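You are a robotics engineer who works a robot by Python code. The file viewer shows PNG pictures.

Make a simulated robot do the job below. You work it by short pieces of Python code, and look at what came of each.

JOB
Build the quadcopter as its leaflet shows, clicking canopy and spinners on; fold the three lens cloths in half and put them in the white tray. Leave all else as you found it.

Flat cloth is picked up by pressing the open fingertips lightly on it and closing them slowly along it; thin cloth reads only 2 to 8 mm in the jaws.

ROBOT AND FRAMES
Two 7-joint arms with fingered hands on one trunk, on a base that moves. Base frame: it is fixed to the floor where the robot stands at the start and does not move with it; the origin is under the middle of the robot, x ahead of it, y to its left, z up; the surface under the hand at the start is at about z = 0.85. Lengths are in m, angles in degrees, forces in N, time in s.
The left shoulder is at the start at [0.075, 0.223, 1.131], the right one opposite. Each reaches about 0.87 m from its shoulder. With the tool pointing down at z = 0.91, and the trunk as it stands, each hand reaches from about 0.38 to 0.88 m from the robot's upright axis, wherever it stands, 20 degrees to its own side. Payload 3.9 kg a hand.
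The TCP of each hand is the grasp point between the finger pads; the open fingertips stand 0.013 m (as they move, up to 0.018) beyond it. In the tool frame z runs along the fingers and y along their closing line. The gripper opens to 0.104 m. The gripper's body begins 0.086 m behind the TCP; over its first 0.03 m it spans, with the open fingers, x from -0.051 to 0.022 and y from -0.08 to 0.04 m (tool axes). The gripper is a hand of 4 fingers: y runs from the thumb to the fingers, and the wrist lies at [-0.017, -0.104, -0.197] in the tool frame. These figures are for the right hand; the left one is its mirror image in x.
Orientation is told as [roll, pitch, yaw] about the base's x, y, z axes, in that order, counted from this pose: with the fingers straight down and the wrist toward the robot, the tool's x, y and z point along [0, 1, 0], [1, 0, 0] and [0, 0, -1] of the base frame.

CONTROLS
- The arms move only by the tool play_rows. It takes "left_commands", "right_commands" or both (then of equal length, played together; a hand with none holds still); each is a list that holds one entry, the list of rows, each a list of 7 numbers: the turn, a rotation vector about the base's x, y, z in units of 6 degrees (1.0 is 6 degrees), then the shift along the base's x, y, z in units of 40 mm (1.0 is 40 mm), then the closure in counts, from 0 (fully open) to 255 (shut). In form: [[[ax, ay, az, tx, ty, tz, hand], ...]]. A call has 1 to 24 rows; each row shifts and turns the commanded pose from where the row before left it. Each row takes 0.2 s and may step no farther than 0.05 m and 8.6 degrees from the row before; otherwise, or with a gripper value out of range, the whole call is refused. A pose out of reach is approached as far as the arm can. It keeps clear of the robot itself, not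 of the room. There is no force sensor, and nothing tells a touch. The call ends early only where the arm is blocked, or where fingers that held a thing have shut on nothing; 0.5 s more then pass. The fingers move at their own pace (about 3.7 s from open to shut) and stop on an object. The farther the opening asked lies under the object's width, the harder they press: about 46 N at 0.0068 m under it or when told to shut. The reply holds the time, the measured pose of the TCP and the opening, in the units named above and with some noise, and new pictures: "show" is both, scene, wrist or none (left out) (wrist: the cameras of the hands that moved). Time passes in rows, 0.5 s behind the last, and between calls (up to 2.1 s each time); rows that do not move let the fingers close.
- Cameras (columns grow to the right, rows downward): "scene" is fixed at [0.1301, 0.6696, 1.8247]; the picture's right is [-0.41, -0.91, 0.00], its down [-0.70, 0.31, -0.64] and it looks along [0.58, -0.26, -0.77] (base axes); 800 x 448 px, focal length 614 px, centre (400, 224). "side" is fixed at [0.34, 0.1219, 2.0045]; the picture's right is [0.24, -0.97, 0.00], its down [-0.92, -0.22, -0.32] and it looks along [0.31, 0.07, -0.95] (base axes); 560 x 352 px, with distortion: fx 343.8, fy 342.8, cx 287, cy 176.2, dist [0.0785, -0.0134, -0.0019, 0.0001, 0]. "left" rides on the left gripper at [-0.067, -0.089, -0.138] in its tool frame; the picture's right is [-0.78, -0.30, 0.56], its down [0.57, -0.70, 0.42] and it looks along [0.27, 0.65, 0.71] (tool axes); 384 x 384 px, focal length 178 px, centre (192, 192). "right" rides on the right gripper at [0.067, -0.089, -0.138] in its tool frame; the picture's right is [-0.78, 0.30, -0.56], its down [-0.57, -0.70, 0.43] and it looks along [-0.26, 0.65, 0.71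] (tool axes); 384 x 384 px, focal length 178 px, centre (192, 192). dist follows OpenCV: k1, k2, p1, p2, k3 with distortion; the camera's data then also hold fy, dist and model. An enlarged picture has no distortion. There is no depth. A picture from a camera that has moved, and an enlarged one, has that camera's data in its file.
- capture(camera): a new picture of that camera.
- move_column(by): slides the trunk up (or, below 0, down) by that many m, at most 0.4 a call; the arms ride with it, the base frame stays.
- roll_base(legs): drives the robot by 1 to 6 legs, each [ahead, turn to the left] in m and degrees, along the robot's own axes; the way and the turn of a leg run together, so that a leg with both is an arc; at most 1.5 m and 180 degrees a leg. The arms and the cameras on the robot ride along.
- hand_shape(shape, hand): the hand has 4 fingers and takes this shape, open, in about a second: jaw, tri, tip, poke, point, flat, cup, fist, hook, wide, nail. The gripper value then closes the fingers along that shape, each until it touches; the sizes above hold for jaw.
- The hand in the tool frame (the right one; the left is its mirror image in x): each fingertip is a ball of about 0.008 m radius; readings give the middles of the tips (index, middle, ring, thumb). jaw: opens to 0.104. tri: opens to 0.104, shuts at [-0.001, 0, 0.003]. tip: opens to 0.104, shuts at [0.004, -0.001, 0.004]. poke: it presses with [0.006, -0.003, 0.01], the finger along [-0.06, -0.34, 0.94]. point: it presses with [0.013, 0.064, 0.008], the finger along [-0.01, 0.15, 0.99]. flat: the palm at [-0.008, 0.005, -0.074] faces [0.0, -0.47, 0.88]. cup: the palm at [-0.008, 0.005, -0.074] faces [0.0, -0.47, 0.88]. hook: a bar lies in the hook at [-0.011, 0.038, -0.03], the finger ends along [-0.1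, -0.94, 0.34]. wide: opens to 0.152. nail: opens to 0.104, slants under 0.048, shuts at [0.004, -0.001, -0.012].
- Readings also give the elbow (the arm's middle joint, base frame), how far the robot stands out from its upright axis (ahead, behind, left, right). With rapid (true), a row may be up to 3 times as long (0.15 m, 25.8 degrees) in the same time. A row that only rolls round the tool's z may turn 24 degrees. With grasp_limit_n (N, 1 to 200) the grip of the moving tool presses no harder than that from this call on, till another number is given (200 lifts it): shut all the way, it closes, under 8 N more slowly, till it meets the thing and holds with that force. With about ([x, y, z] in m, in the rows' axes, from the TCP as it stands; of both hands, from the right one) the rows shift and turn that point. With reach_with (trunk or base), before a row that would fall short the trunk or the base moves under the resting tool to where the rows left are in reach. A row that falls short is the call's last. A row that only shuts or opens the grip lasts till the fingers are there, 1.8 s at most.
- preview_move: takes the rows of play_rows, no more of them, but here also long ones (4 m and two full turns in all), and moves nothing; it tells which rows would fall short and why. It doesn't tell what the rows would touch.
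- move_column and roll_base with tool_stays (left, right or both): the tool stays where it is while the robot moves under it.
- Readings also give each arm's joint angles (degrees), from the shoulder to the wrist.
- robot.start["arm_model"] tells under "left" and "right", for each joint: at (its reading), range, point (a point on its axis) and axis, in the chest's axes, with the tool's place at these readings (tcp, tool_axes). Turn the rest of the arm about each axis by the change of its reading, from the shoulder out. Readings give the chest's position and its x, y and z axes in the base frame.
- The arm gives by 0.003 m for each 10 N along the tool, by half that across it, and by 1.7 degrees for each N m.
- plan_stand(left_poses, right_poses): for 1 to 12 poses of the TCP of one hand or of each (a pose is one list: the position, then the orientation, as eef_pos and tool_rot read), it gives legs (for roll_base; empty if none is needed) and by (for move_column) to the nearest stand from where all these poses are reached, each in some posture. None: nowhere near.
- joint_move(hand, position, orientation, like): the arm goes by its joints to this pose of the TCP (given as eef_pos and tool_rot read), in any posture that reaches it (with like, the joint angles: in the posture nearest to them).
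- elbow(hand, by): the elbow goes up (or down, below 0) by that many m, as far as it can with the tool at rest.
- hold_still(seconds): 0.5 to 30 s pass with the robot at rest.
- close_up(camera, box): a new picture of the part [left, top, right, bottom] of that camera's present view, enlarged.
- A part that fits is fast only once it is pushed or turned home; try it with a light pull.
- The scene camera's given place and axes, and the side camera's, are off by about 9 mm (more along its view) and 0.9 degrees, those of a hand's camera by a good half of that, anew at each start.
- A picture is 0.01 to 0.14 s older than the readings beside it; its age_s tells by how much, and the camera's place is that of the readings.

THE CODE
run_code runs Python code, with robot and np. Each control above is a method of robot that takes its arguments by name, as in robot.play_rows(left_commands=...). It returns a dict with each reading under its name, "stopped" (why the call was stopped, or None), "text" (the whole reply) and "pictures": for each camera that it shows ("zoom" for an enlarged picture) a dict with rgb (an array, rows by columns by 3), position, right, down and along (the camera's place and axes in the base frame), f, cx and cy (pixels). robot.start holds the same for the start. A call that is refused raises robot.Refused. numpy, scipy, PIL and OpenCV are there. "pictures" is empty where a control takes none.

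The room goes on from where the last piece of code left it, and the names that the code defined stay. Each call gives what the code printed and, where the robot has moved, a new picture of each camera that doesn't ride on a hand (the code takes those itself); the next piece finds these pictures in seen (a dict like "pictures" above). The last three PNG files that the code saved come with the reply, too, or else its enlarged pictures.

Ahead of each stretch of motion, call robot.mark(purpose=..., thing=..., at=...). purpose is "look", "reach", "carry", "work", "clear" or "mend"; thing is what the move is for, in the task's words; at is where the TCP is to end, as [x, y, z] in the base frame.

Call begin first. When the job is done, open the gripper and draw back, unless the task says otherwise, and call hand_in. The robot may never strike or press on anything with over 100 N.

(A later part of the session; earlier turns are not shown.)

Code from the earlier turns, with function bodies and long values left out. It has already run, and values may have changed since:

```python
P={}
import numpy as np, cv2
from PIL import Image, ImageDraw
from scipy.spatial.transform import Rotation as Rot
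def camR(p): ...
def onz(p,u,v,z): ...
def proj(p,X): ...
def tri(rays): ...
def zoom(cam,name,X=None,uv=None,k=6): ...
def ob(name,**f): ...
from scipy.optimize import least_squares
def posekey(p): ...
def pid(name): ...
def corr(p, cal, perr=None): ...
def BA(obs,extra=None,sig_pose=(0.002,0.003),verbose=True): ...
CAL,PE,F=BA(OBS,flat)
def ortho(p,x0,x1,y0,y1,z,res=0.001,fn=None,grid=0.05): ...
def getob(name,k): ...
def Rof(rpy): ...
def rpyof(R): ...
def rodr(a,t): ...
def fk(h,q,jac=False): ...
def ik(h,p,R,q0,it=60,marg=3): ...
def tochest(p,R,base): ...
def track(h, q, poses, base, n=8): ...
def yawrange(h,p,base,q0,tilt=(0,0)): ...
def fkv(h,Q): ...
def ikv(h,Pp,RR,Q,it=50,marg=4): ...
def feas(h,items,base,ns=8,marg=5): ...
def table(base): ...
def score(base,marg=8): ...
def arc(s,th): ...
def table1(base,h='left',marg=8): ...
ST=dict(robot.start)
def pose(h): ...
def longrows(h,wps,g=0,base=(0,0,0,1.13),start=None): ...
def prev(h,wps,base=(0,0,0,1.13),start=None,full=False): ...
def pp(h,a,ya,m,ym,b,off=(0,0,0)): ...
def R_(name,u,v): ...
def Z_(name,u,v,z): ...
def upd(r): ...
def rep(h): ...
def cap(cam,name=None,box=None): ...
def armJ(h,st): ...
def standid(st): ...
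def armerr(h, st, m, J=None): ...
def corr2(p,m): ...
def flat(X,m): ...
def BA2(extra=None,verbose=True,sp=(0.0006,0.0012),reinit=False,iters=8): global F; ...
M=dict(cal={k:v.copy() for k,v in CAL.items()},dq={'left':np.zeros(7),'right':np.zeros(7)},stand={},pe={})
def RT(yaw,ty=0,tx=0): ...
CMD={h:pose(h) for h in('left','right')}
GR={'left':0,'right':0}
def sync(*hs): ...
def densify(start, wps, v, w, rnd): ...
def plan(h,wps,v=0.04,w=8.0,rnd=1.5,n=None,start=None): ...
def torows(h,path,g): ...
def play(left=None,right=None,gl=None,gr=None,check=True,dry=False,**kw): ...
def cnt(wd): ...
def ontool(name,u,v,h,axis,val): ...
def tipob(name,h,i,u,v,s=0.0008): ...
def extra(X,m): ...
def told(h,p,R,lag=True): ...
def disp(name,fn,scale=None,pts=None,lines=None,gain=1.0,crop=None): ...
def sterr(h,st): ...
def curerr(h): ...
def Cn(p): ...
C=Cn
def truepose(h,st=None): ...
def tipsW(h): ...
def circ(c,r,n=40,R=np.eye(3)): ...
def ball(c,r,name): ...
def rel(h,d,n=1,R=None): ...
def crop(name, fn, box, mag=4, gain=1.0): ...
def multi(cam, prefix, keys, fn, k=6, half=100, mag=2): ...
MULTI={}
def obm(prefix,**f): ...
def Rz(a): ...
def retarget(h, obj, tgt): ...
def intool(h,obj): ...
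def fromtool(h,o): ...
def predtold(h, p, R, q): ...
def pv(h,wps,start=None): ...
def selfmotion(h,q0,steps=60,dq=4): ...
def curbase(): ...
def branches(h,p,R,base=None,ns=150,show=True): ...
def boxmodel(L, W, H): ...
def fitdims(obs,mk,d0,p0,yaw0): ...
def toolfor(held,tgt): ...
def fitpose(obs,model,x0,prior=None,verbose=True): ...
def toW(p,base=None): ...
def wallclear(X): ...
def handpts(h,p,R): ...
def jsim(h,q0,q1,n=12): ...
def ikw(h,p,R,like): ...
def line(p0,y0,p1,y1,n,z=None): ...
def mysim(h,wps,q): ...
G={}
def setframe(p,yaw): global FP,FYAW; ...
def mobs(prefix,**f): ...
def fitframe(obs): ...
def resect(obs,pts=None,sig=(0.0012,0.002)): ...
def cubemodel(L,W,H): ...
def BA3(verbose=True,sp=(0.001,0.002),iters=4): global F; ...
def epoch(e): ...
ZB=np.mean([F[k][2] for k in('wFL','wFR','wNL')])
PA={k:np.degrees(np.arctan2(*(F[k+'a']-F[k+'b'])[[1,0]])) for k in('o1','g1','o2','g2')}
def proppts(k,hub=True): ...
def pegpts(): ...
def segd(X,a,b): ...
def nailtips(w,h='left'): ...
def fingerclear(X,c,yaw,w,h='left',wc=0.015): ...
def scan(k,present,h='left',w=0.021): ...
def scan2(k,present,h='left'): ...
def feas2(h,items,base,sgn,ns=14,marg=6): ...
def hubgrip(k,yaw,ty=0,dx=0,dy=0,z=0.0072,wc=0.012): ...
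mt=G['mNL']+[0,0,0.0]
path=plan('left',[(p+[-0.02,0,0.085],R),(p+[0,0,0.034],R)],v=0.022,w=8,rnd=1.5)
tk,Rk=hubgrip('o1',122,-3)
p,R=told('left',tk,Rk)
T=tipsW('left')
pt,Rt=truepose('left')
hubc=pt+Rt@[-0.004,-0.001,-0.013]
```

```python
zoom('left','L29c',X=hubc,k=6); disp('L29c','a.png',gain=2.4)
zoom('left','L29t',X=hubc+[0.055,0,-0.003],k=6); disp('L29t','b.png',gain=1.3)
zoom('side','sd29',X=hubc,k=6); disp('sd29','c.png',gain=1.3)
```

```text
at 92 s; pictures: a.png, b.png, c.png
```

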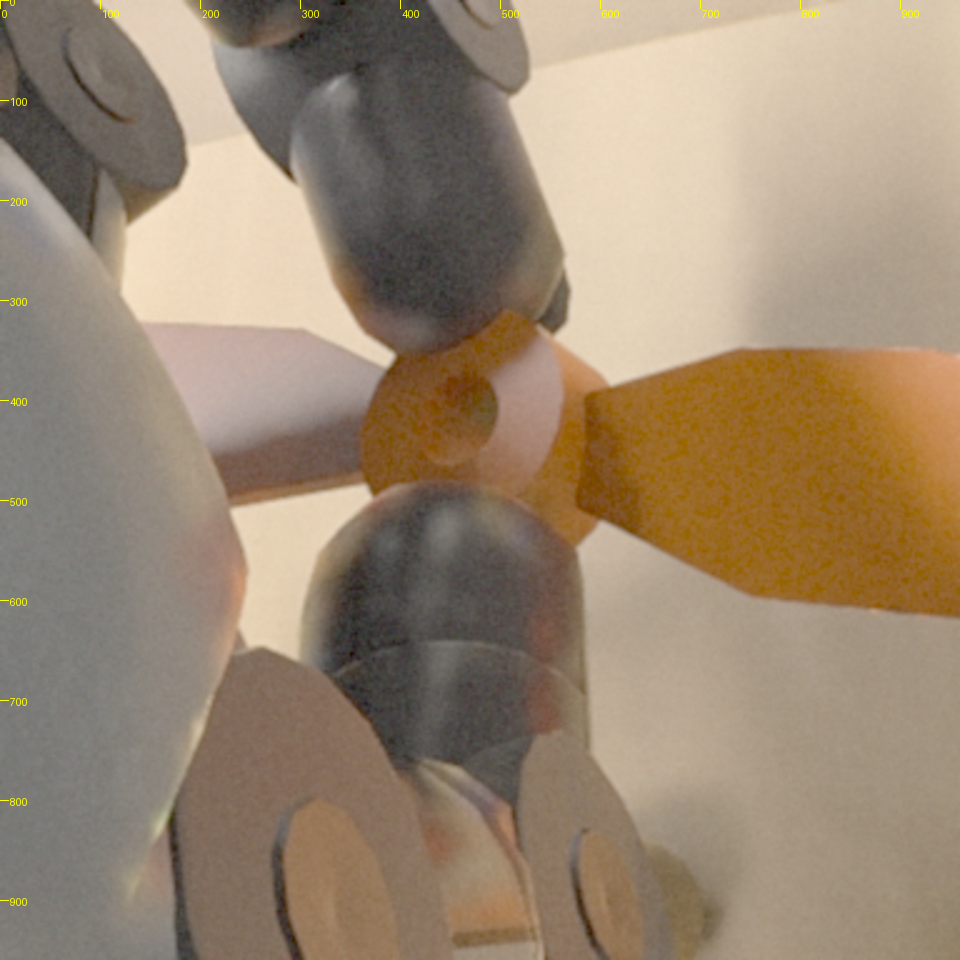

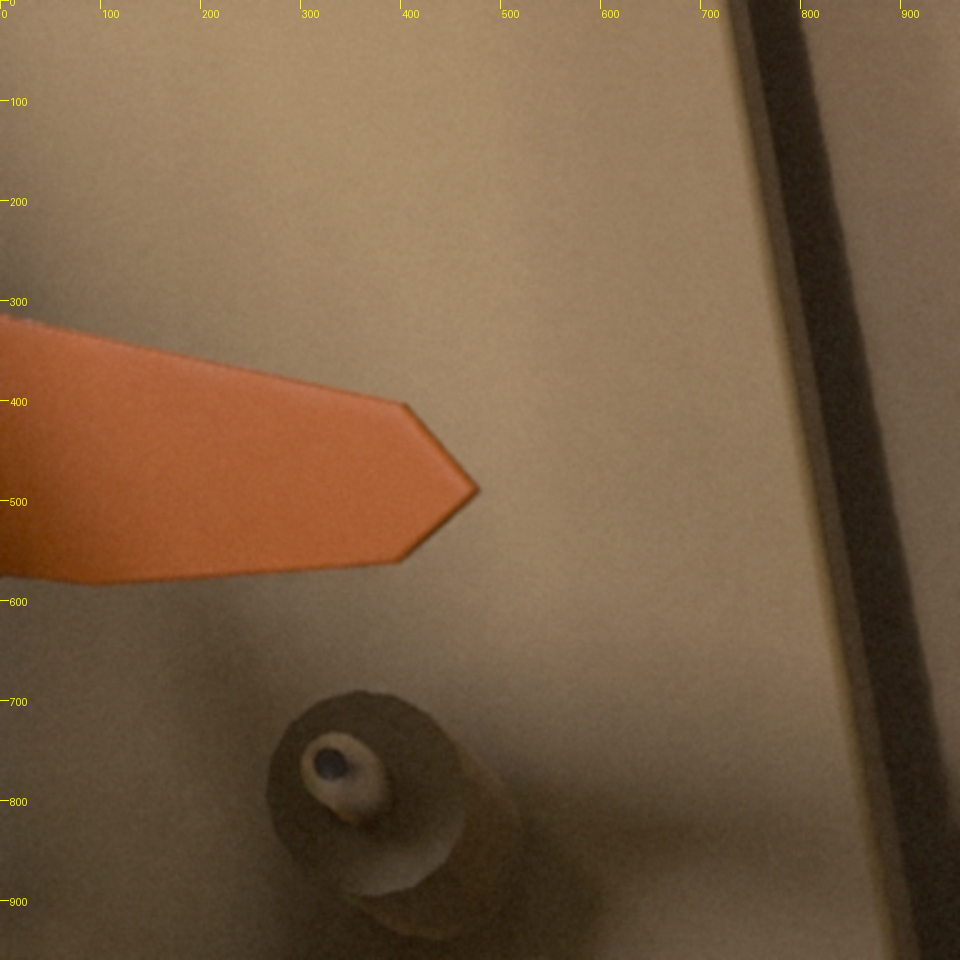

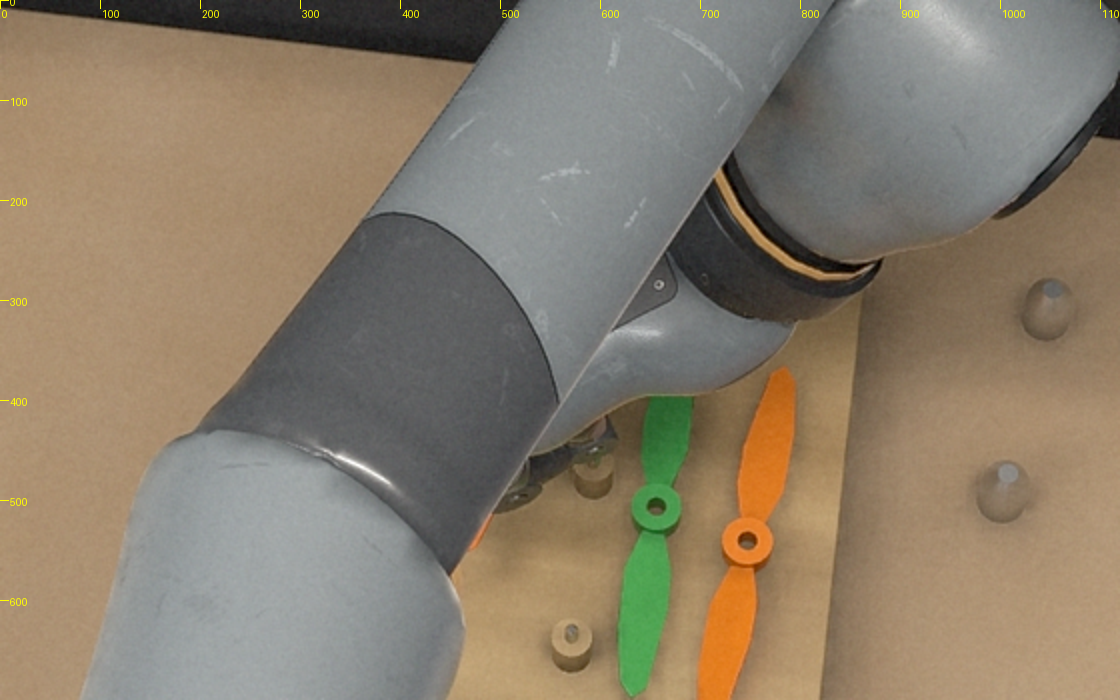

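```python
def fitpose(obs,model,x0,prior=None,verbose=True,fx=None):
    qs={n:C(n) for n in {o[0] for o in obs}}; th=np.linspace(0,2*np.pi,721); U=np.stack([np.cos(th),np.sin(th),0*th],1)
    def res(x,raw=False):
        R=x0[1]@Rot.from_rotvec(x[3:]).as_matrix(); r=[]; p=x0[0]+x[:3]
        for n,k,u,v in obs:
            q=qs[n]; uv=np.array([u,v])/P[n]['scale']
            if isinstance(k,tuple) and k[0]=='circ':
                X=p+R@[0,0,k[1]]; c=proj(q,X+k[2]*U@R.T); i=np.linalg.norm(c[:-1]-uv,axis=1).argmin(); d=c[i+1]-c[i]; d/=np.linalg.norm(d); e=np.array([d[0]*(uv-c[i])[1]-d[1]*(uv-c[i])[0]])*0.5
            elif isinstance(k,tuple):
                X=p+np.array([model[i] for i in k])@R.T; a,b=proj(q,X); d=(b-a)/np.linalg.norm(b-a); e=np.array([d[0]*(uv-a)[1]-d[1]*(uv-a)[0]]); X=X[0]
            else:
                X=p+R@np.array(model[k]); e=proj(q,X)-uv
            r+=list(e*np.linalg.norm(X-q['position'])/q['f']*1000 if raw else e/0.7)
        if prior is not None and not raw: r+=list(x/np.array(prior))
        if fx is not None and not raw: r+=list(fx(p,R))
        return np.array(r)
    s=least_squares(res,np.zeros(6),x_scale=1e-3,diff_step=None); R=x0[1]@Rot.from_rotvec(s.x[3:]).as_matrix()
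    if verbose:
        sd=np.sqrt(np.diag(np.linalg.inv(s.jac.T@s.jac)))
        print('pos',x0[0]+s.x[:3],'rpy',Rot.from_matrix(R).as_euler('xyz',degrees=True).round(2),'sd mm',(sd[:3]*1000).round(2),'deg',np.degrees(sd[3:]).round(2),'res mm',res(s.x,True).round(2))
    return x0[0]+s.x[:3],R
for k in('o1','g1','o2','g2'): print(k,np.linalg.norm(F[k+'a']-F[k+'b']),F[k+'a'][2]-ZB,F[k+'b'][2]-ZB,F[k][2]-ZB)
PRM=dict(h=[0,0,0.009],a=[0.0598,0,0.005],b=[-0.0598,0,0.005],o=[0,0,0])
RING=('circ',0.009,0.0075)
oo=[('L29c','h',459,417.5),('L29t','a',480,490),('sc29','a',519,62),('sc29','b',718,466)]+[('L29c',RING,u,v) for u,v in[(361,440),(372,492),(385,375),(505,311),(545,335),(561,385),(555,440),(520,492)]]
pb,Rb=fitpose(oo,PRM,(hubc-[0,0,0.008],Rz(-3)),prior=[.01,.01,.01,.03,.2,.3])
held=intool('left',(pb,Rb)); print('hub top in tool',held[0]+held[1]@PRM['h'],'tips',(tipsW('left')[[0,3]]-pb)@Rb)
```

```text
o1 0.11897638717911473 0.0058591478640839245 0.005486345218428279 0.009013905576427561
g1 0.11946574399653706 0.005020542476593226 0.004577714396226562 0.00909504032013353
o2 0.11894493113387582 0.005301002303143565 0.004655418389851174 0.009067796228324876
g2 0.11917008324857559 0.0057758354601172845 0.005669398600390174 0.009262330775736682
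pos [0.8238 0.2544 0.9007] rpy [-0.32 -1.63 -5.81] sd mm [0.09 0.18 0.14] deg [1.24 0.19 0.1 ] res mm [ 0.07  0.04 -0.07  0.01 -0.12 -0.04  0.03 -0.09  0.01 -0.05 -0.09 -0.1  -0.02 -0.06  0.02 -0.08]
hub top in tool [-0.0043 -0.0022 -0.0129] tips [[-0.005   0.0124  0.0094]
 [ 0.0042 -0.0134  0.0089]]
at 92 s; pictures: none, as the robot has not moved
```

```python
def simq(h,path,q=None):
    q=np.array(ST[h+'_joint angles'] if q is None else q,float)
    for p,R in path:
        pc,Rc=tochest(p,R,curbase()); q,ok=ik(h,pc,Rc,q,marg=1)
    return q
def hover(h,held,tgt,mids,dz=0.02,like=None,**kw):
    pt,Rt=toolfor(held,tgt); q=simq(h,plan(h,mids+[(pt,Rt)])) if like is None else like
    p,R=predtold(h,pt,Rt,q); p=p+[0,0,0.0007]
    return plan(h,mids+[(p+[0,0,dz],R),(p,R)],**kw)
p0,Rr=CMD['left']
tgt=(G['mNL']+[0,0,0.007],Rz(FYAW+90))
path=hover('left',held,tgt,[(p0+[-0.04,0.003,0.05],RT(128,-3)),([0.62,0.30,0.965],RT(172,-3)),(G['mNL']+[0.035,-0.008,0.045],RT(218,-3))],v=0.04,w=8.2,rnd=1.4)
print(len(path)); r=play(left=path)
pe_,Re_=fromtool('left',held); print('by grip',pe_,Rot.from_matrix(Re_).as_euler('xyz',degrees=True),G['mNL'])
pts=[pe_+Re_@np.array(PRM[k]) for k in'hab']
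zoom('left','L30c',X=pe_+[0,0,0.002],k=6); disp('L30c','a.png',gain=1.8,pts=pts+[G['mNL']])
zoom('scene','sc30',X=pe_,k=6); disp('sc30','b.png',gain=1.3,pts=pts+[G['mNL']])
zoom('side','sd30',X=pe_,k=6); disp('sd30','c.png',pts=pts+[G['mNL']])
```

```text
16
left pos [0.4137, 0.344, 0.9246] rot [-2.1, -1.8, -135.5] w 0.0095 elb [0.2332, 0.496, 1.3001] q [66.3, 116.6, -102.2, 120.5, -54.5, 78.3, 45.0]
   lag mm [ 0.7  0.5 -0.8] deg [ 0.12 -0.26 -0.09] tips [-0.0079, 0.0107, -0.013] [0.0006, -0.0154, -0.0133]
by grip [0.4174 0.3496 0.9245] [-0.2642 -0.2141 96.0344] [0.4175 0.3488 0.9174]
at 96 s; pictures: scene, side, a.png, b.png, c.png
```

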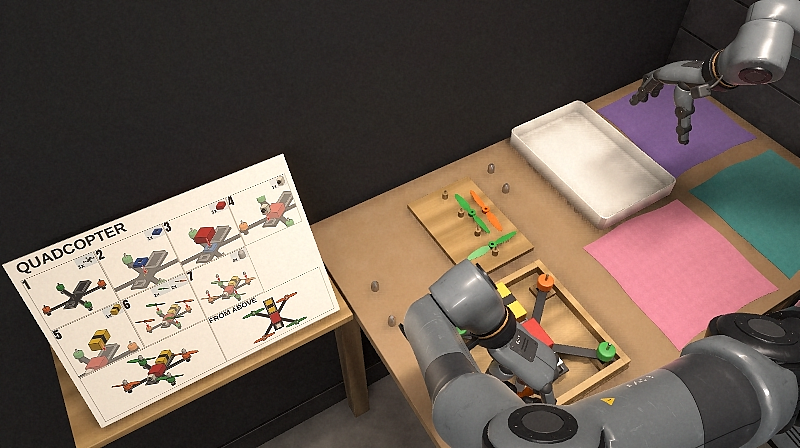

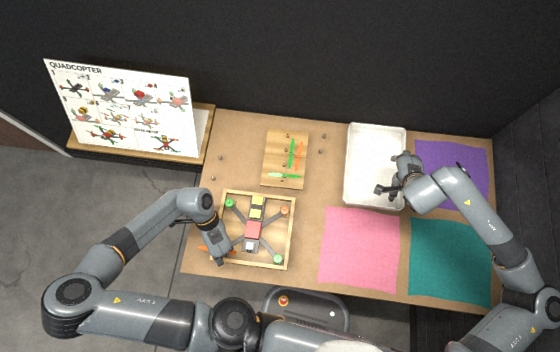

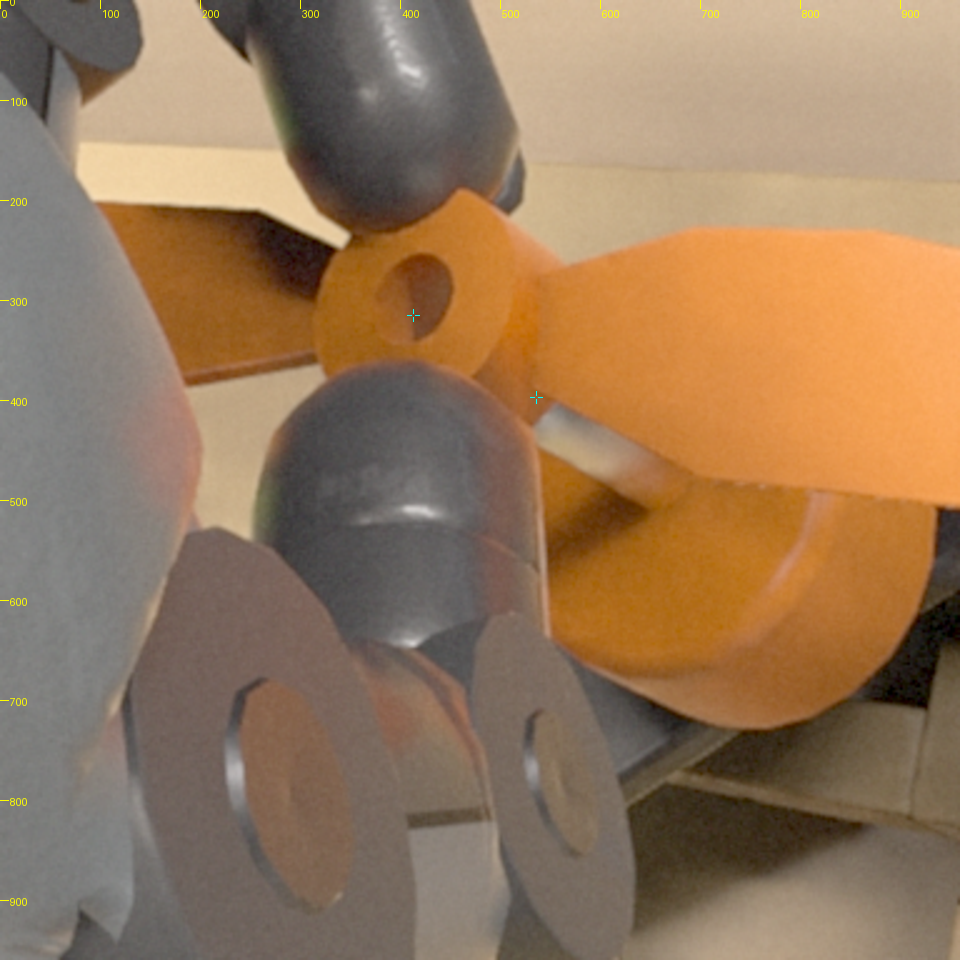

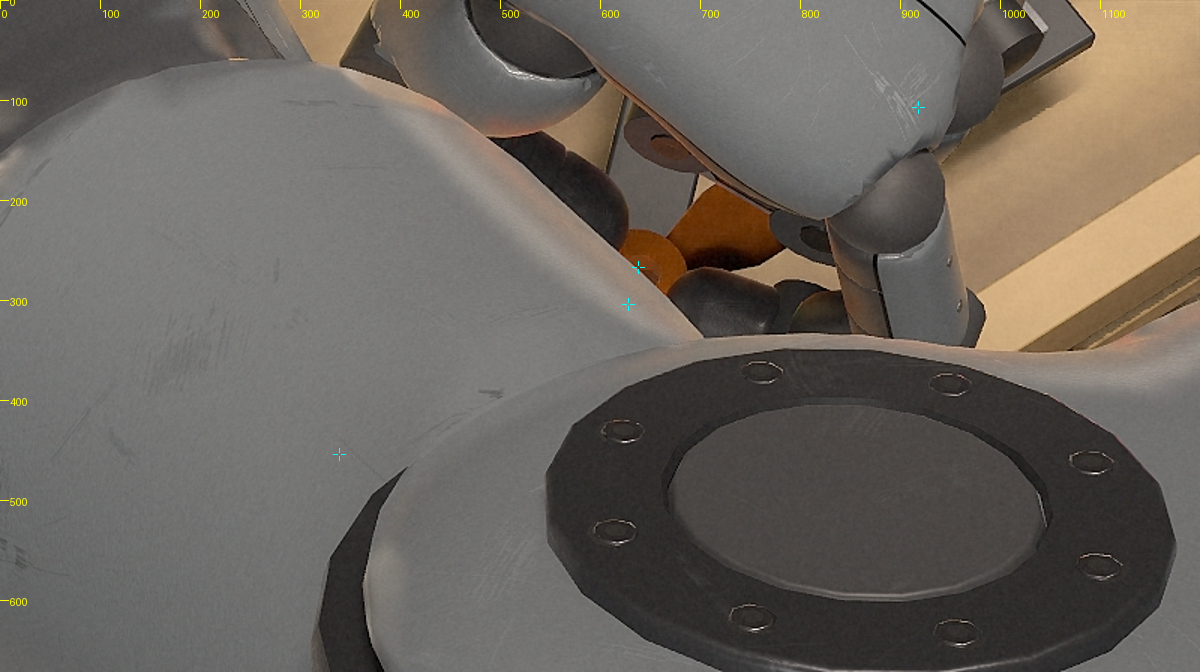

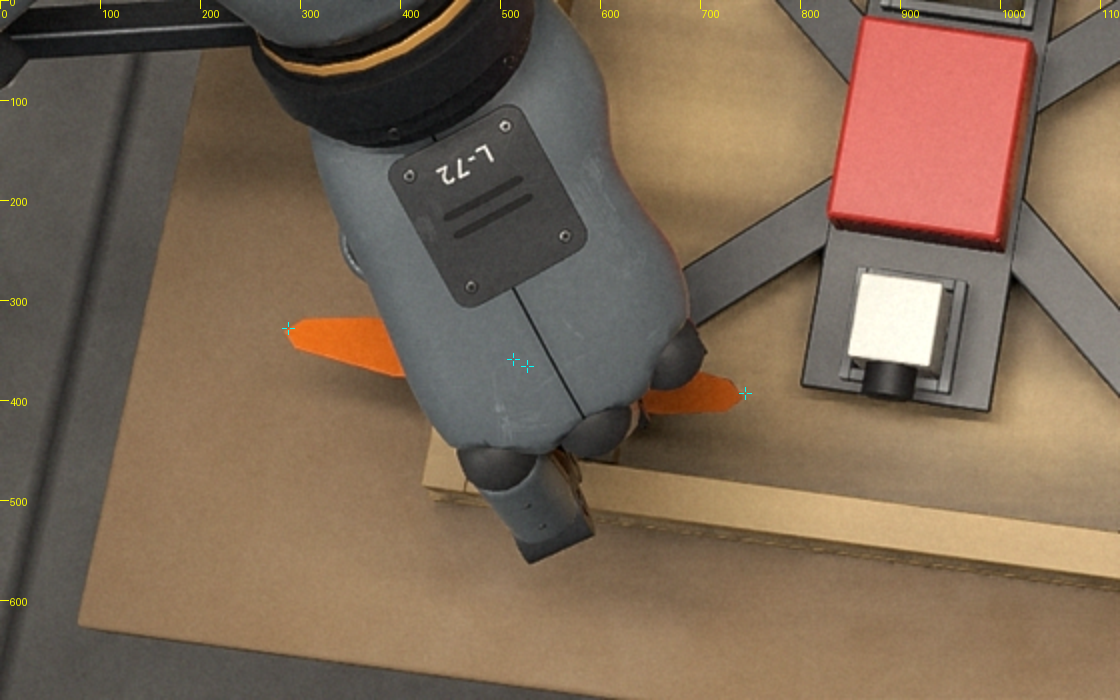

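```python
def tiles(items,fn,half=40,mag=5,gain=1.0):
    # items: (name of existing picture, key, X) ; crops around the predicted place
    ims=[]; info={}
    for n,key,X in items:
        p=P[n]; s=p['scale']; u,v=proj(C(n),X)*s; l,t=u-half,v-half
        a=np.clip(255*(p['rgb']/255.0)**(1/gain),0,255).astype('uint8')
        im=Image.fromarray(a).transform((int(2*half*mag),)*2,Image.EXTENT,(l/s,t/s,(l+2*half)/s,(t+2*half)/s),Image.BICUBIC)
        d=ImageDraw.Draw(im); c=half*mag
        for a_,b_ in[((-12,0),(-5,0)),((5,0),(12,0)),((0,-12),(0,-5)),((0,5),(0,12))]: d.line([c+a_[0],c+a_[1],c+b_[0],c+b_[1]],fill=(0,255,255))
        d.text((4,4),n+' '+key,fill=(255,255,0)); info[key]=(n,l,t,len(ims)); ims.append(im)
    W=int(2*half*mag); nc=min(3,len(ims)); out=Image.new('RGB',(W*nc,W*int(np.ceil(len(ims)/nc))))
    for i,im in enumerate(ims): out.paste(im,((i%nc)*W,(i//nc)*W))
    out.save(fn); MULTI['t']=(info,W,nc,mag)
zoom('left','L30t',X=pts[1],k=6); P['L30t']['scale']=2.5
tiles([('sd30','a',pts[1]),('sd30','b',pts[2]),('L30t','a_',pts[1]),('sc30','h',pts[0])],'a.png',gain=1.4)
multi('left','L30m',['mNR2','pNL2','mFL2','sNL2','mFR2','bNL2'],'b.png',half=90,mag=2)
```

```text
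at 96 s; pictures: a.png, b.png
```

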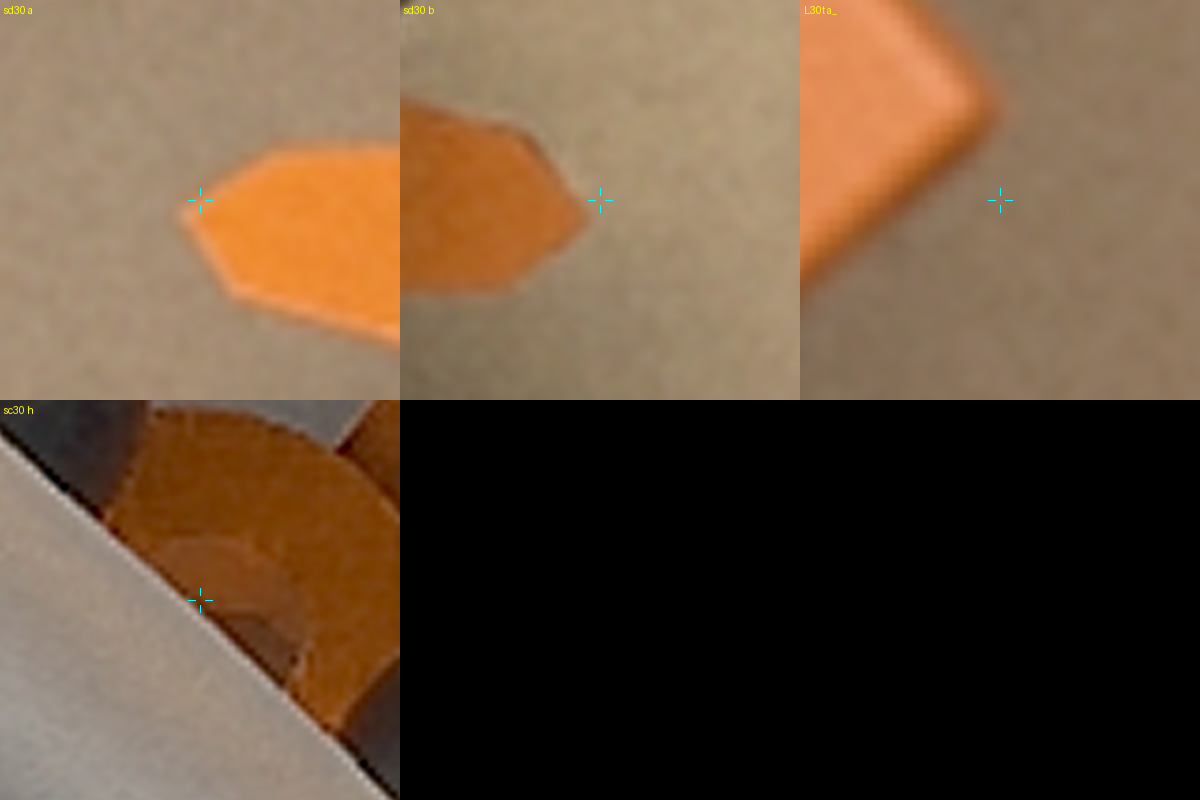

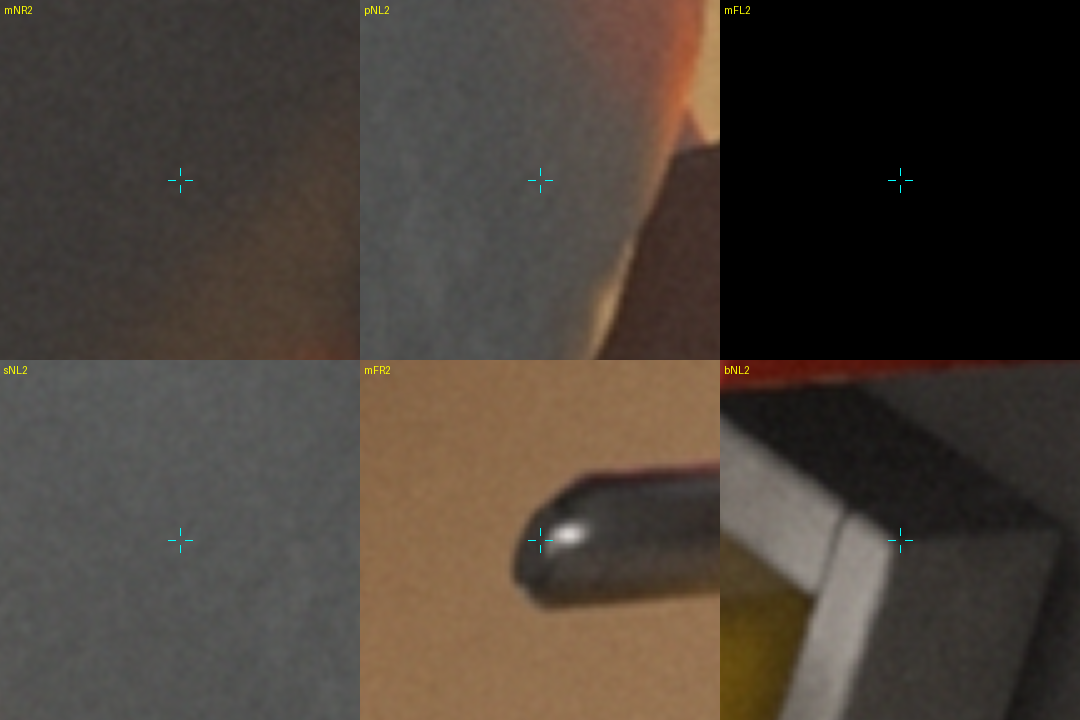

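```python
obm('L30m',mFR2=(533,545),bNL2=(895,541)); BA3(verbose=False); print(M['pe'][pid('L30c')])
HOLE=('circ',0.009,0.003)
o=mobs('t',a=(178,216),b=(588,218),a_=(1003,105)); o=[(n,k[0],u,v) for n,k,u,v in o]
for uv in[(215,536),(290,585),(307,640),(290,685)]: n,_,u,v=mobs('t',h=uv)[0]; o.append((n,HOLE,u,v))
for uv in[(185,408),(300,430),(398,516)]: n,_,u,v=mobs('t',h=uv)[0]; o.append((n,RING,u,v))
o.append(('L30c','h',415,299))
pb,Rb=fitpose(o,PRM,(pe_,Re_),prior=[.01,.01,.01,.02,.2,.3]); print((G['mNL']-pb)*1000)
print(proj(C('L30c'),G['mNL'])*2.5,proj(C('L30c'),G['mNL']-[0,0,0.017])*2.5)
```

```text
[-0.     -0.     -0.0001  0.0001 -0.     -0.0005]
pos [0.4164 0.3499 0.9249] rpy [-0.52 -0.53 95.84] sd mm [0.17 0.17 0.22] deg [1.07 0.37 0.14] res mm [ 0.5  -0.26  0.07  0.15  0.02 -0.03  0.03  0.03  0.08  0.1  -0.01  0.1   0.06 -0.03 -0.  ]
[ 1.0688 -1.0504 -7.4562]
[533.6487 396.893 ] [657.6518 472.2399]
at 96 s; pictures: none, as the robot has not moved
```

```python
def camframe(n,obj):
    q=C(n); R=camR(q); return R@(obj[0]-q['position']),R@obj[1]
def fromcam(n,o):
    q=C(n); R=camR(q); return q['position']+R.T@o[0],R.T@o[1]
hc=camframe('L30c',(pb,Rb))
p,R=CMD['left']; d=G['mNL']-pb; p=p+[d[0],d[1],0]
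r=play(left=[(p+[0,0,-z],R) for z in(0.002,0.005,0.007,0.009,0.011)])
zoom('left','L31c',X=pb-[0,0,0.009],k=6); pe_,Re_=fromcam('L31c',hc); print(pe_,(G['mNL']-pe_)*1000)
disp('L31c','a.png',gain=1.8,pts=[pe_+Re_@PRM['h'],G['mNL'],G['mNL']-[0,0,0.017]])
```

```text
left pos [0.4153, 0.3429, 0.914] rot [-2.1, -1.8, -135.5] w 0.0095 elb [0.2411, 0.497, 1.297] q [65.5, 114.9, -102.7, 119.5, -54.7, 76.8, 44.8]
   lag mm [ 1.2  0.5 -0.4] deg [ 0.12 -0.26 -0.09] tips [-0.0079, 0.0107, -0.013] [0.0006, -0.0154, -0.0133]
[0.4181 0.349  0.9143] [-0.5901 -0.1946  3.1273]
at 97 s; pictures: scene, side, a.png
```

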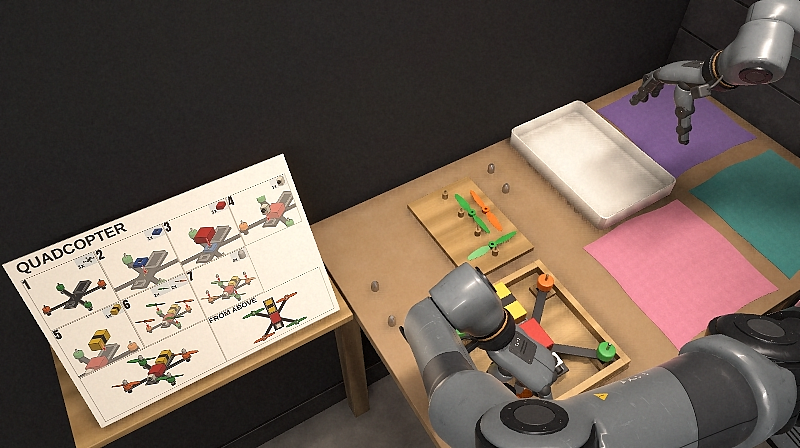

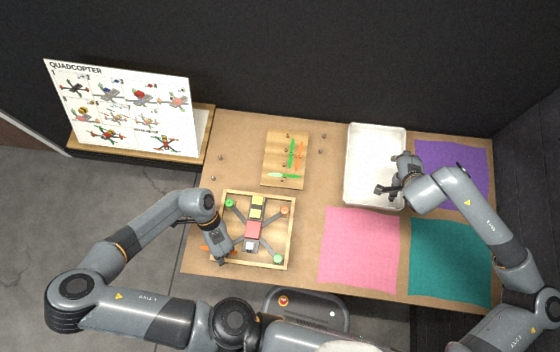

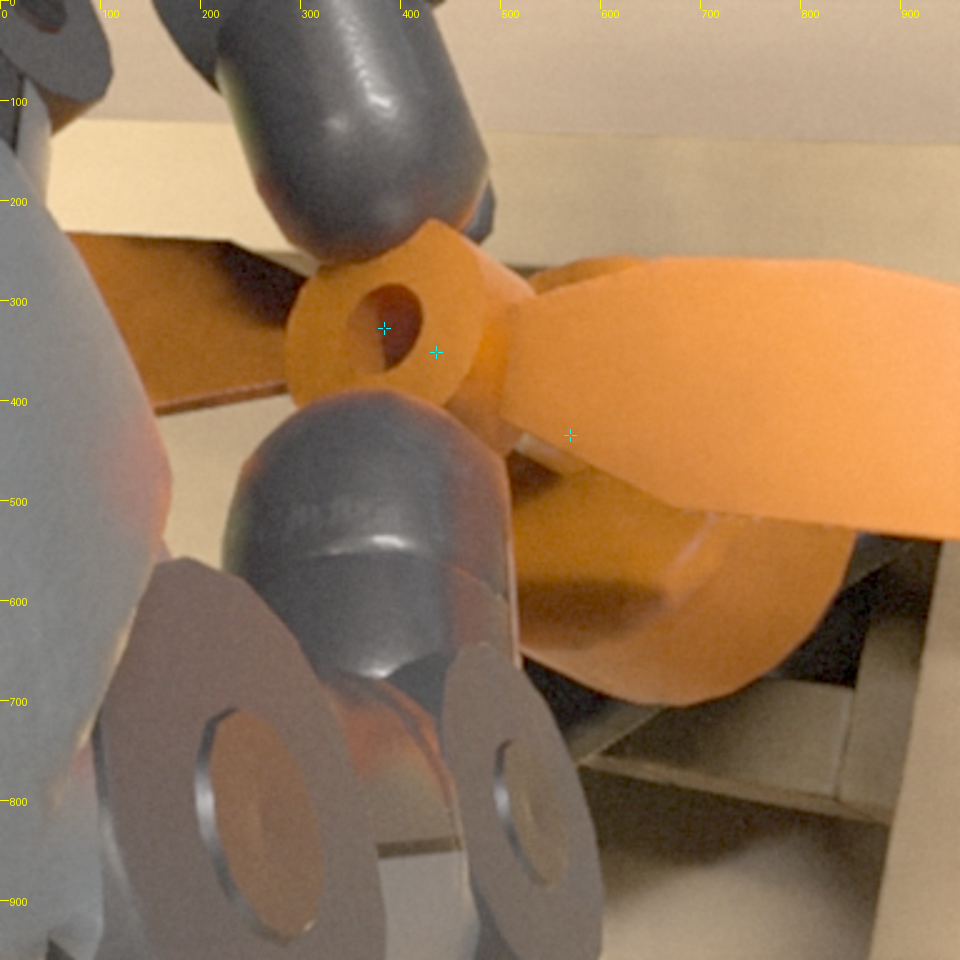

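```python
r=play(left=rel('left',[-0.0003,0,-0.0125],4))
zoom('left','L32c',X=pb-[0,0,0.022],k=6); pe_,Re_=fromcam('L32c',hc); print(pe_)
disp('L32c','b.png',gain=1.8,pts=[pe_+Re_@PRM['h'],G['mNL']])
robot.mark(purpose='clear',thing='orange propeller',at=[0.415,0.343,0.94])
r=play(left=rel('left',[0,0,0],1),gl=cnt(0.021))
tk,Rk=hubgrip('g2',-128,0)
p0,Rr=CMD['left']; mids=[(p0+[0,0,0.04],Rr),(p0+[0.05,-0.02,0.06],Rr)]
q=simq('left',plan('left',mids+[(tk+[0,0,0.08],Rk),(tk,Rk)])); p,R=predtold('left',tk,Rk,q); print(q.round(),tk,p)
robot.mark(purpose='reach',thing='green propeller',at=list(map(float,tk.round(3))))
path=plan('left',mids+[(p+[-0.03,0.01,0.085],R),(p+[0,0,0.034],R)],v=0.035,w=8,rnd=1.4); print(len(path),pv('left',path[::2]+[(p,R)]))
r=play(left=path)
T=tipsW('left')
zoom('left','L33',X=F['g2']+[0,0,0.012],k=3.2); disp('L33','a.png',gain=1.2,pts=[F[k] for k in('g2','g1','o2','g2a','g2b','pg4','pg2','pg3')],lines=[ball(T[0],0.007,'L33'),ball(T[3],0.008,'L33')])
zoom('scene','sc33',X=G['mNL'],k=6); disp('sc33','c.png',pts=[G['mNL']])
```

```text
left pos [0.4146, 0.3428, 0.9017] rot [-2.1, -1.9, -135.5] w 0.0097 elb [0.2479, 0.498, 1.293] q [64.3, 113.4, -103.3, 118.7, -55.0, 75.0, 44.2]
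   lag mm [ 0.8  0.4 -0.2] deg [ 0.05 -0.19 -0.09] tips [-0.0079, 0.0107, -0.013] [0.0006, -0.0154, -0.0133]
[0.4173 0.3486 0.9018]
left pos [0.4147, 0.3428, 0.902] rot [-2.1, -1.8, -135.5] w 0.0216 elb [0.2472, 0.498, 1.2928] q [64.3, 113.4, -103.3, 118.7, -55.0, 75.0, 44.2]
   lag mm [0.9 0.4 0.1] deg [ 0.12 -0.26 -0.09] tips [-0.0089, 0.016, -0.0125] [0.0006, -0.0208, -0.0123]
[ 71.  52. -96.  55. -42.  81.  54.] [0.722  0.2115 0.8558] [0.7173 0.2141 0.8586]
13 every row is in reach
left pos [0.7177, 0.214, 0.892] rot [-0.2, -1.4, -127.4] w 0.0216 elb [0.487, 0.3909, 1.194] q [73.9, 56.1, -96.2, 58.8, -39.7, 83.4, 56.5]
   lag mm [ 0.4 -0.1 -0.6] deg [-0.06  0.03 -0.04] tips [-0.0089, 0.016, -0.0125] [0.0006, -0.0208, -0.0123]
at 103 s; pictures: scene, side, b.png, a.png, c.png
```

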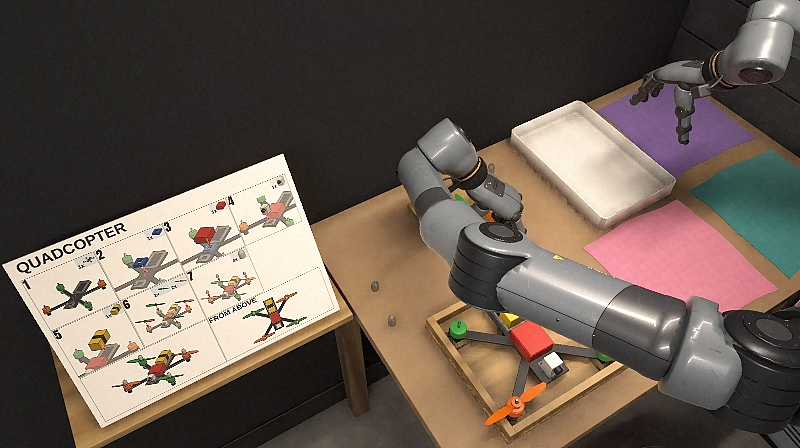

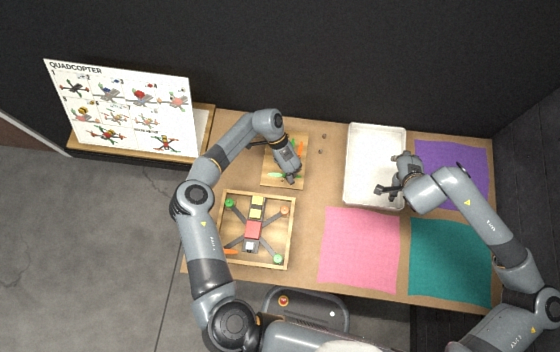

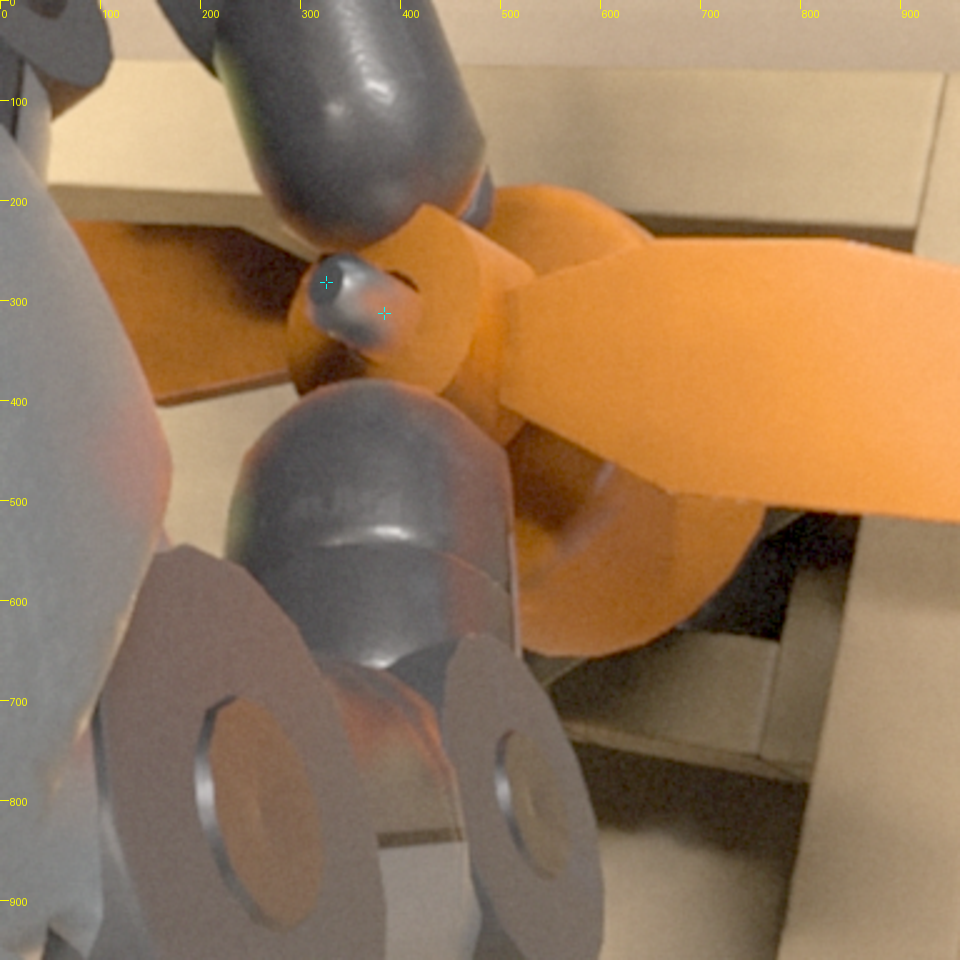

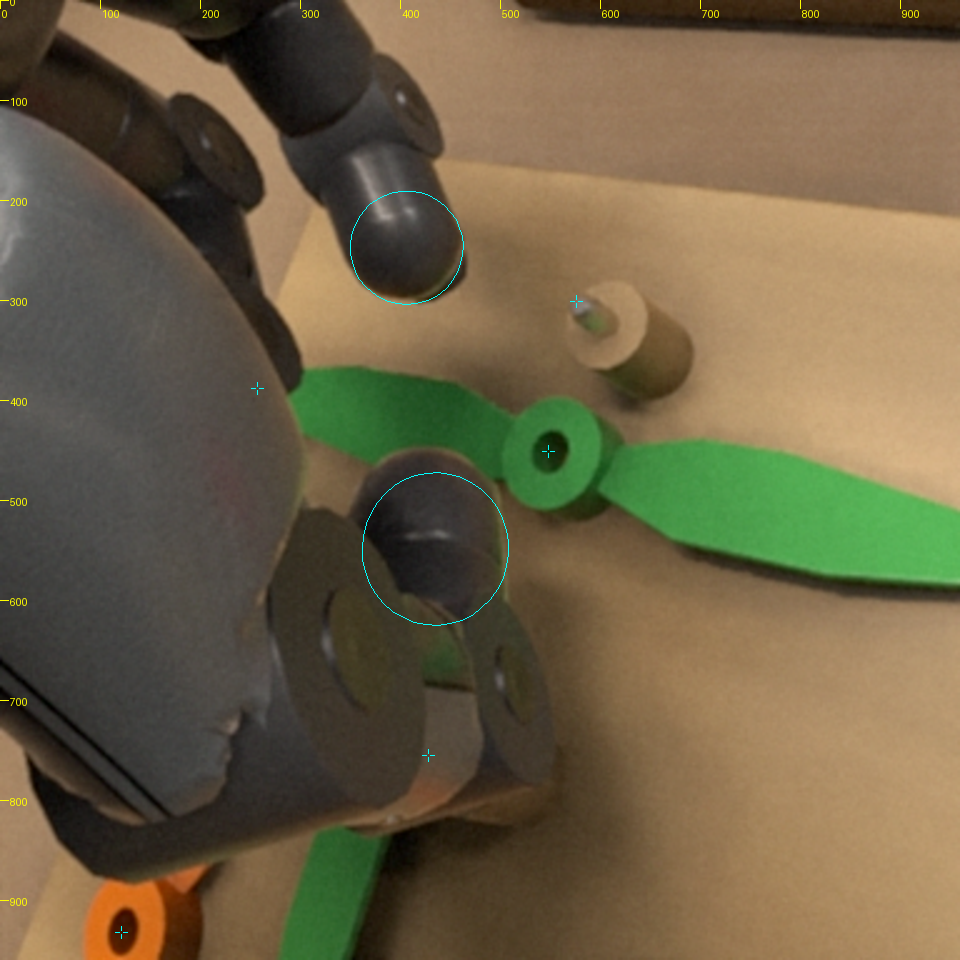

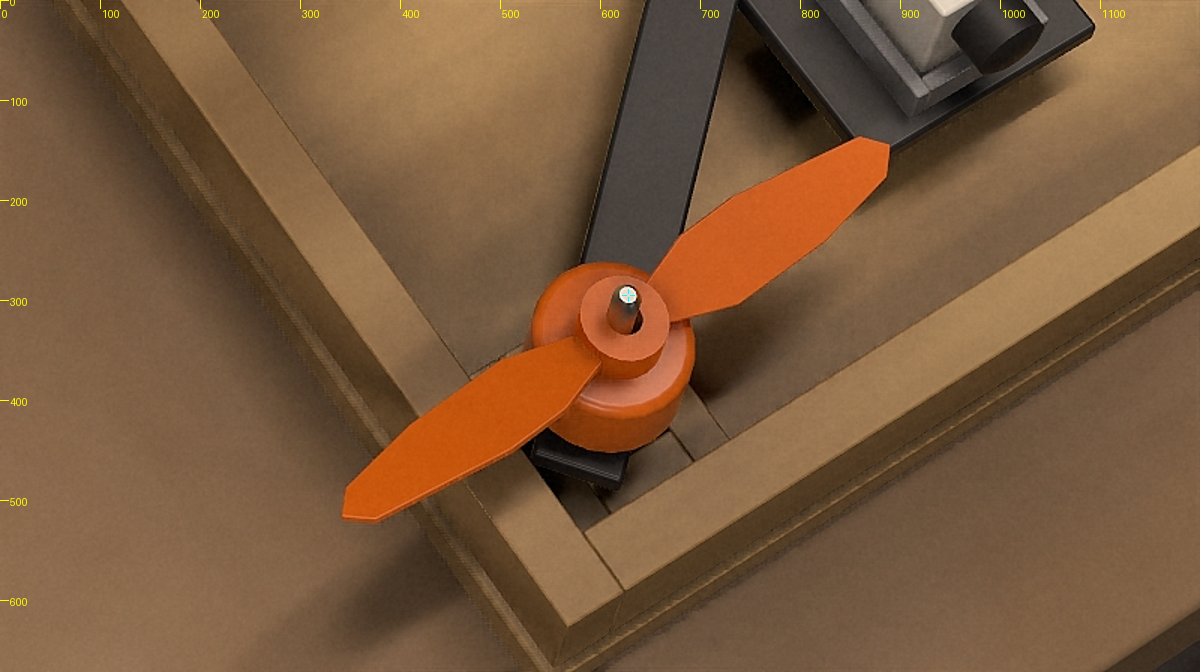

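```python
ob('L33',g2=(550,451),o2=(123,931),pg4=(580,305)); BA3(verbose=False)
tk,Rk=hubgrip('g2',-128,0,z=0.0080); p,R=told('left',tk,Rk)
r=play(left=plan('left',[(p+[0,0,0.026],R),(p,R)],v=0.009,rnd=0.8))
T=tipsW('left'); print(T[[0,3]]-[0,0,ZB],T[[0,3]].mean(0)-F['g2'])
zoom('left','L34',X=F['g2'],k=4); disp('L34','a.png',gain=1.5,pts=[F[k] for k in('g2','pg4')],lines=[ball(T[0],0.007,'L34'),ball(T[3],0.008,'L34')])
```

```text
left pos [0.7188, 0.2149, 0.8601] rot [-0.1, -1.4, -127.3] w 0.0216 elb [0.4901, 0.383, 1.1768] q [71.2, 53.3, -96.6, 55.2, -39.8, 82.0, 54.1]
   lag mm [1.5 0.8 0.1] deg [-0.11 -0.05  0.14] tips [-0.0089, 0.016, -0.0125] [0.0006, -0.0208, -0.0123]
[[0.706  0.2053 0.0087]
 [0.7362 0.2285 0.0085]] [ 0.0018  0.0023 -0.0006]
at 104 s; pictures: scene, side, a.png
```

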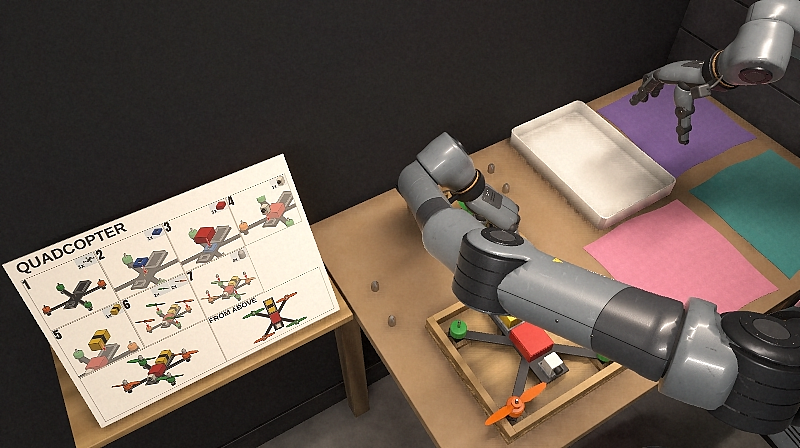

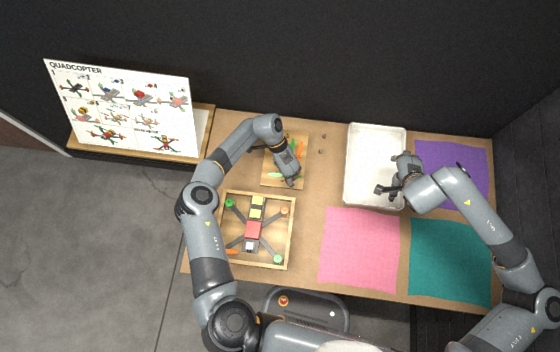

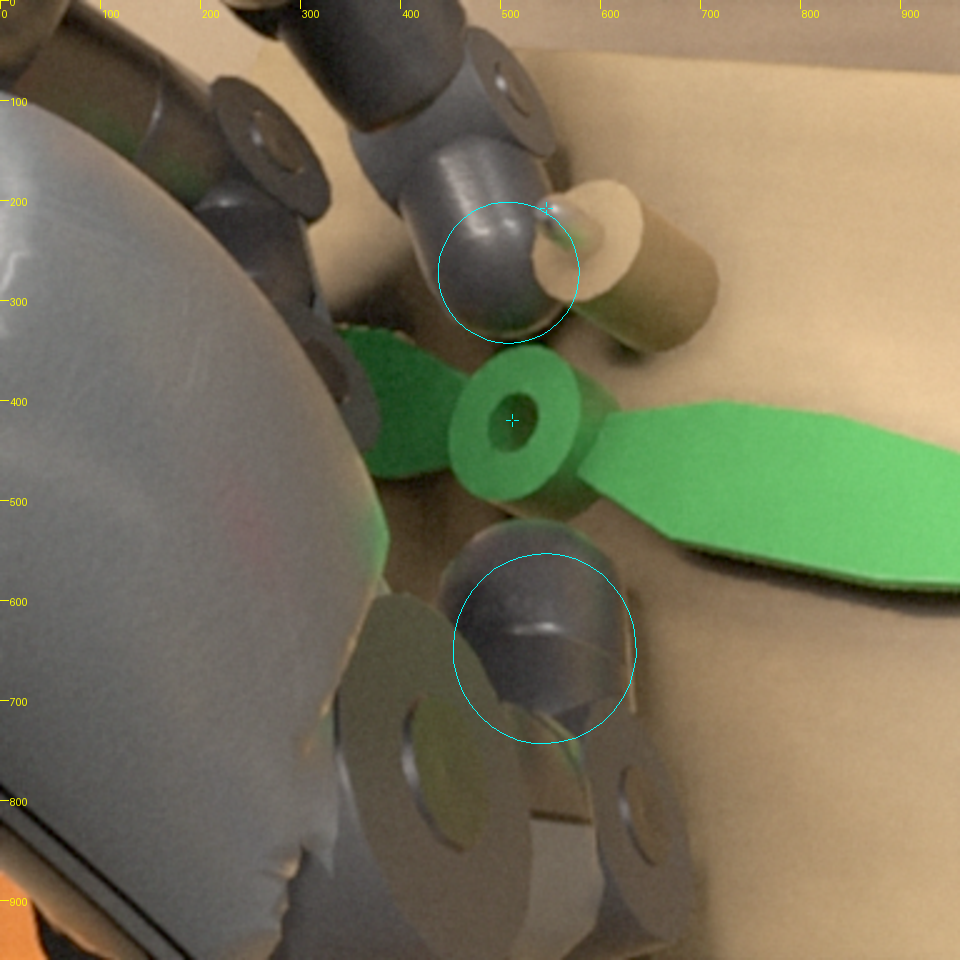

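```python
def nominal_held(k):
    pt,Rt=truepose('left'); c=pt+Rt@[-0.0043,-0.0020,-0.0129]; return intool('left',(c-[0,0,0.009],Rz(PA[k])))
def showprop(tag,m,lm):
    global pe_,Re_,pts
    pe_,Re_=fromtool('left',held); print('by grip',pe_,Rot.from_matrix(Re_).as_euler('xyz',degrees=True),G[m])
    pts=[pe_+Re_@np.array(PRM[k]) for k in'hab']
    zoom('left','L'+tag,X=pe_+[0,0,0.004],k=6); disp('L'+tag,'a.png',gain=1.8,pts=pts+[G[m],G[m]-[0,0,0.017]])
    zoom('scene','sc'+tag,X=pe_,k=6); disp('sc'+tag,'b.png',gain=1.3,pts=pts+[G[m]])
    zoom('side','sd'+tag,X=pe_,k=6); disp('sd'+tag,'c.png',pts=pts+[G[m]])
r=play(left=rel('left',[-0.001,-0.0008,0],1)*3,gl=[GR['left'],255,255],grasp_limit_n=6)
assert 0.006<ST['left_grip_width']<0.016
held=nominal_held('g2')
robot.mark(purpose='carry',thing='green propeller',at=[0.435,0.165,0.902])
lift=rel('left',[0,0,0.032],4); p0,Rr=lift[-1]
tgt=(G['mNR']+[0,0,0.009],Rz(FYAW+90))
path=lift+hover('left',held,tgt,[(p0+[0,0,0.03],Rr),(p0+[-0.04,-0.008,0.07],Rr),(G['mNR']+[0.04,0.008,0.04],Rr)],v=0.035,w=8.2,rnd=1.4,start=lift[-1])
print(len(path)); r=play(left=path)
showprop('35','mNR',[])
```

```text
left pos [0.7173, 0.2136, 0.8598] rot [-0.1, -1.3, -127.3] w 0.0108 elb [0.4901, 0.3837, 1.1769] q [71.1, 53.5, -96.6, 55.7, -39.9, 81.7, 54.4]
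   lag mm [ 1.   0.3 -0.2] deg [-0.03 -0.11  0.14] tips [-0.008, 0.0097, -0.0125] [0.0004, -0.0158, -0.0139]
16
left pos [0.4341, 0.1636, 0.9262] rot [-0.6, -0.9, -131.0] w 0.0084 elb [0.3432, 0.4912, 1.2632] q [70.9, 93.7, -97.7, 130.5, -56.1, 59.5, 78.9]
   lag mm [ 0.5  0.8 -0.4] deg [-0.1  -0.02 -0.14] tips [-0.008, 0.0097, -0.0125] [0.0001, -0.015, -0.0126]
by grip [0.4368 0.1667 0.9266] [-0.0097  0.089  96.0227] [0.4371 0.1658 0.9173]
at 109 s; pictures: scene, side, a.png, b.png, c.png
```

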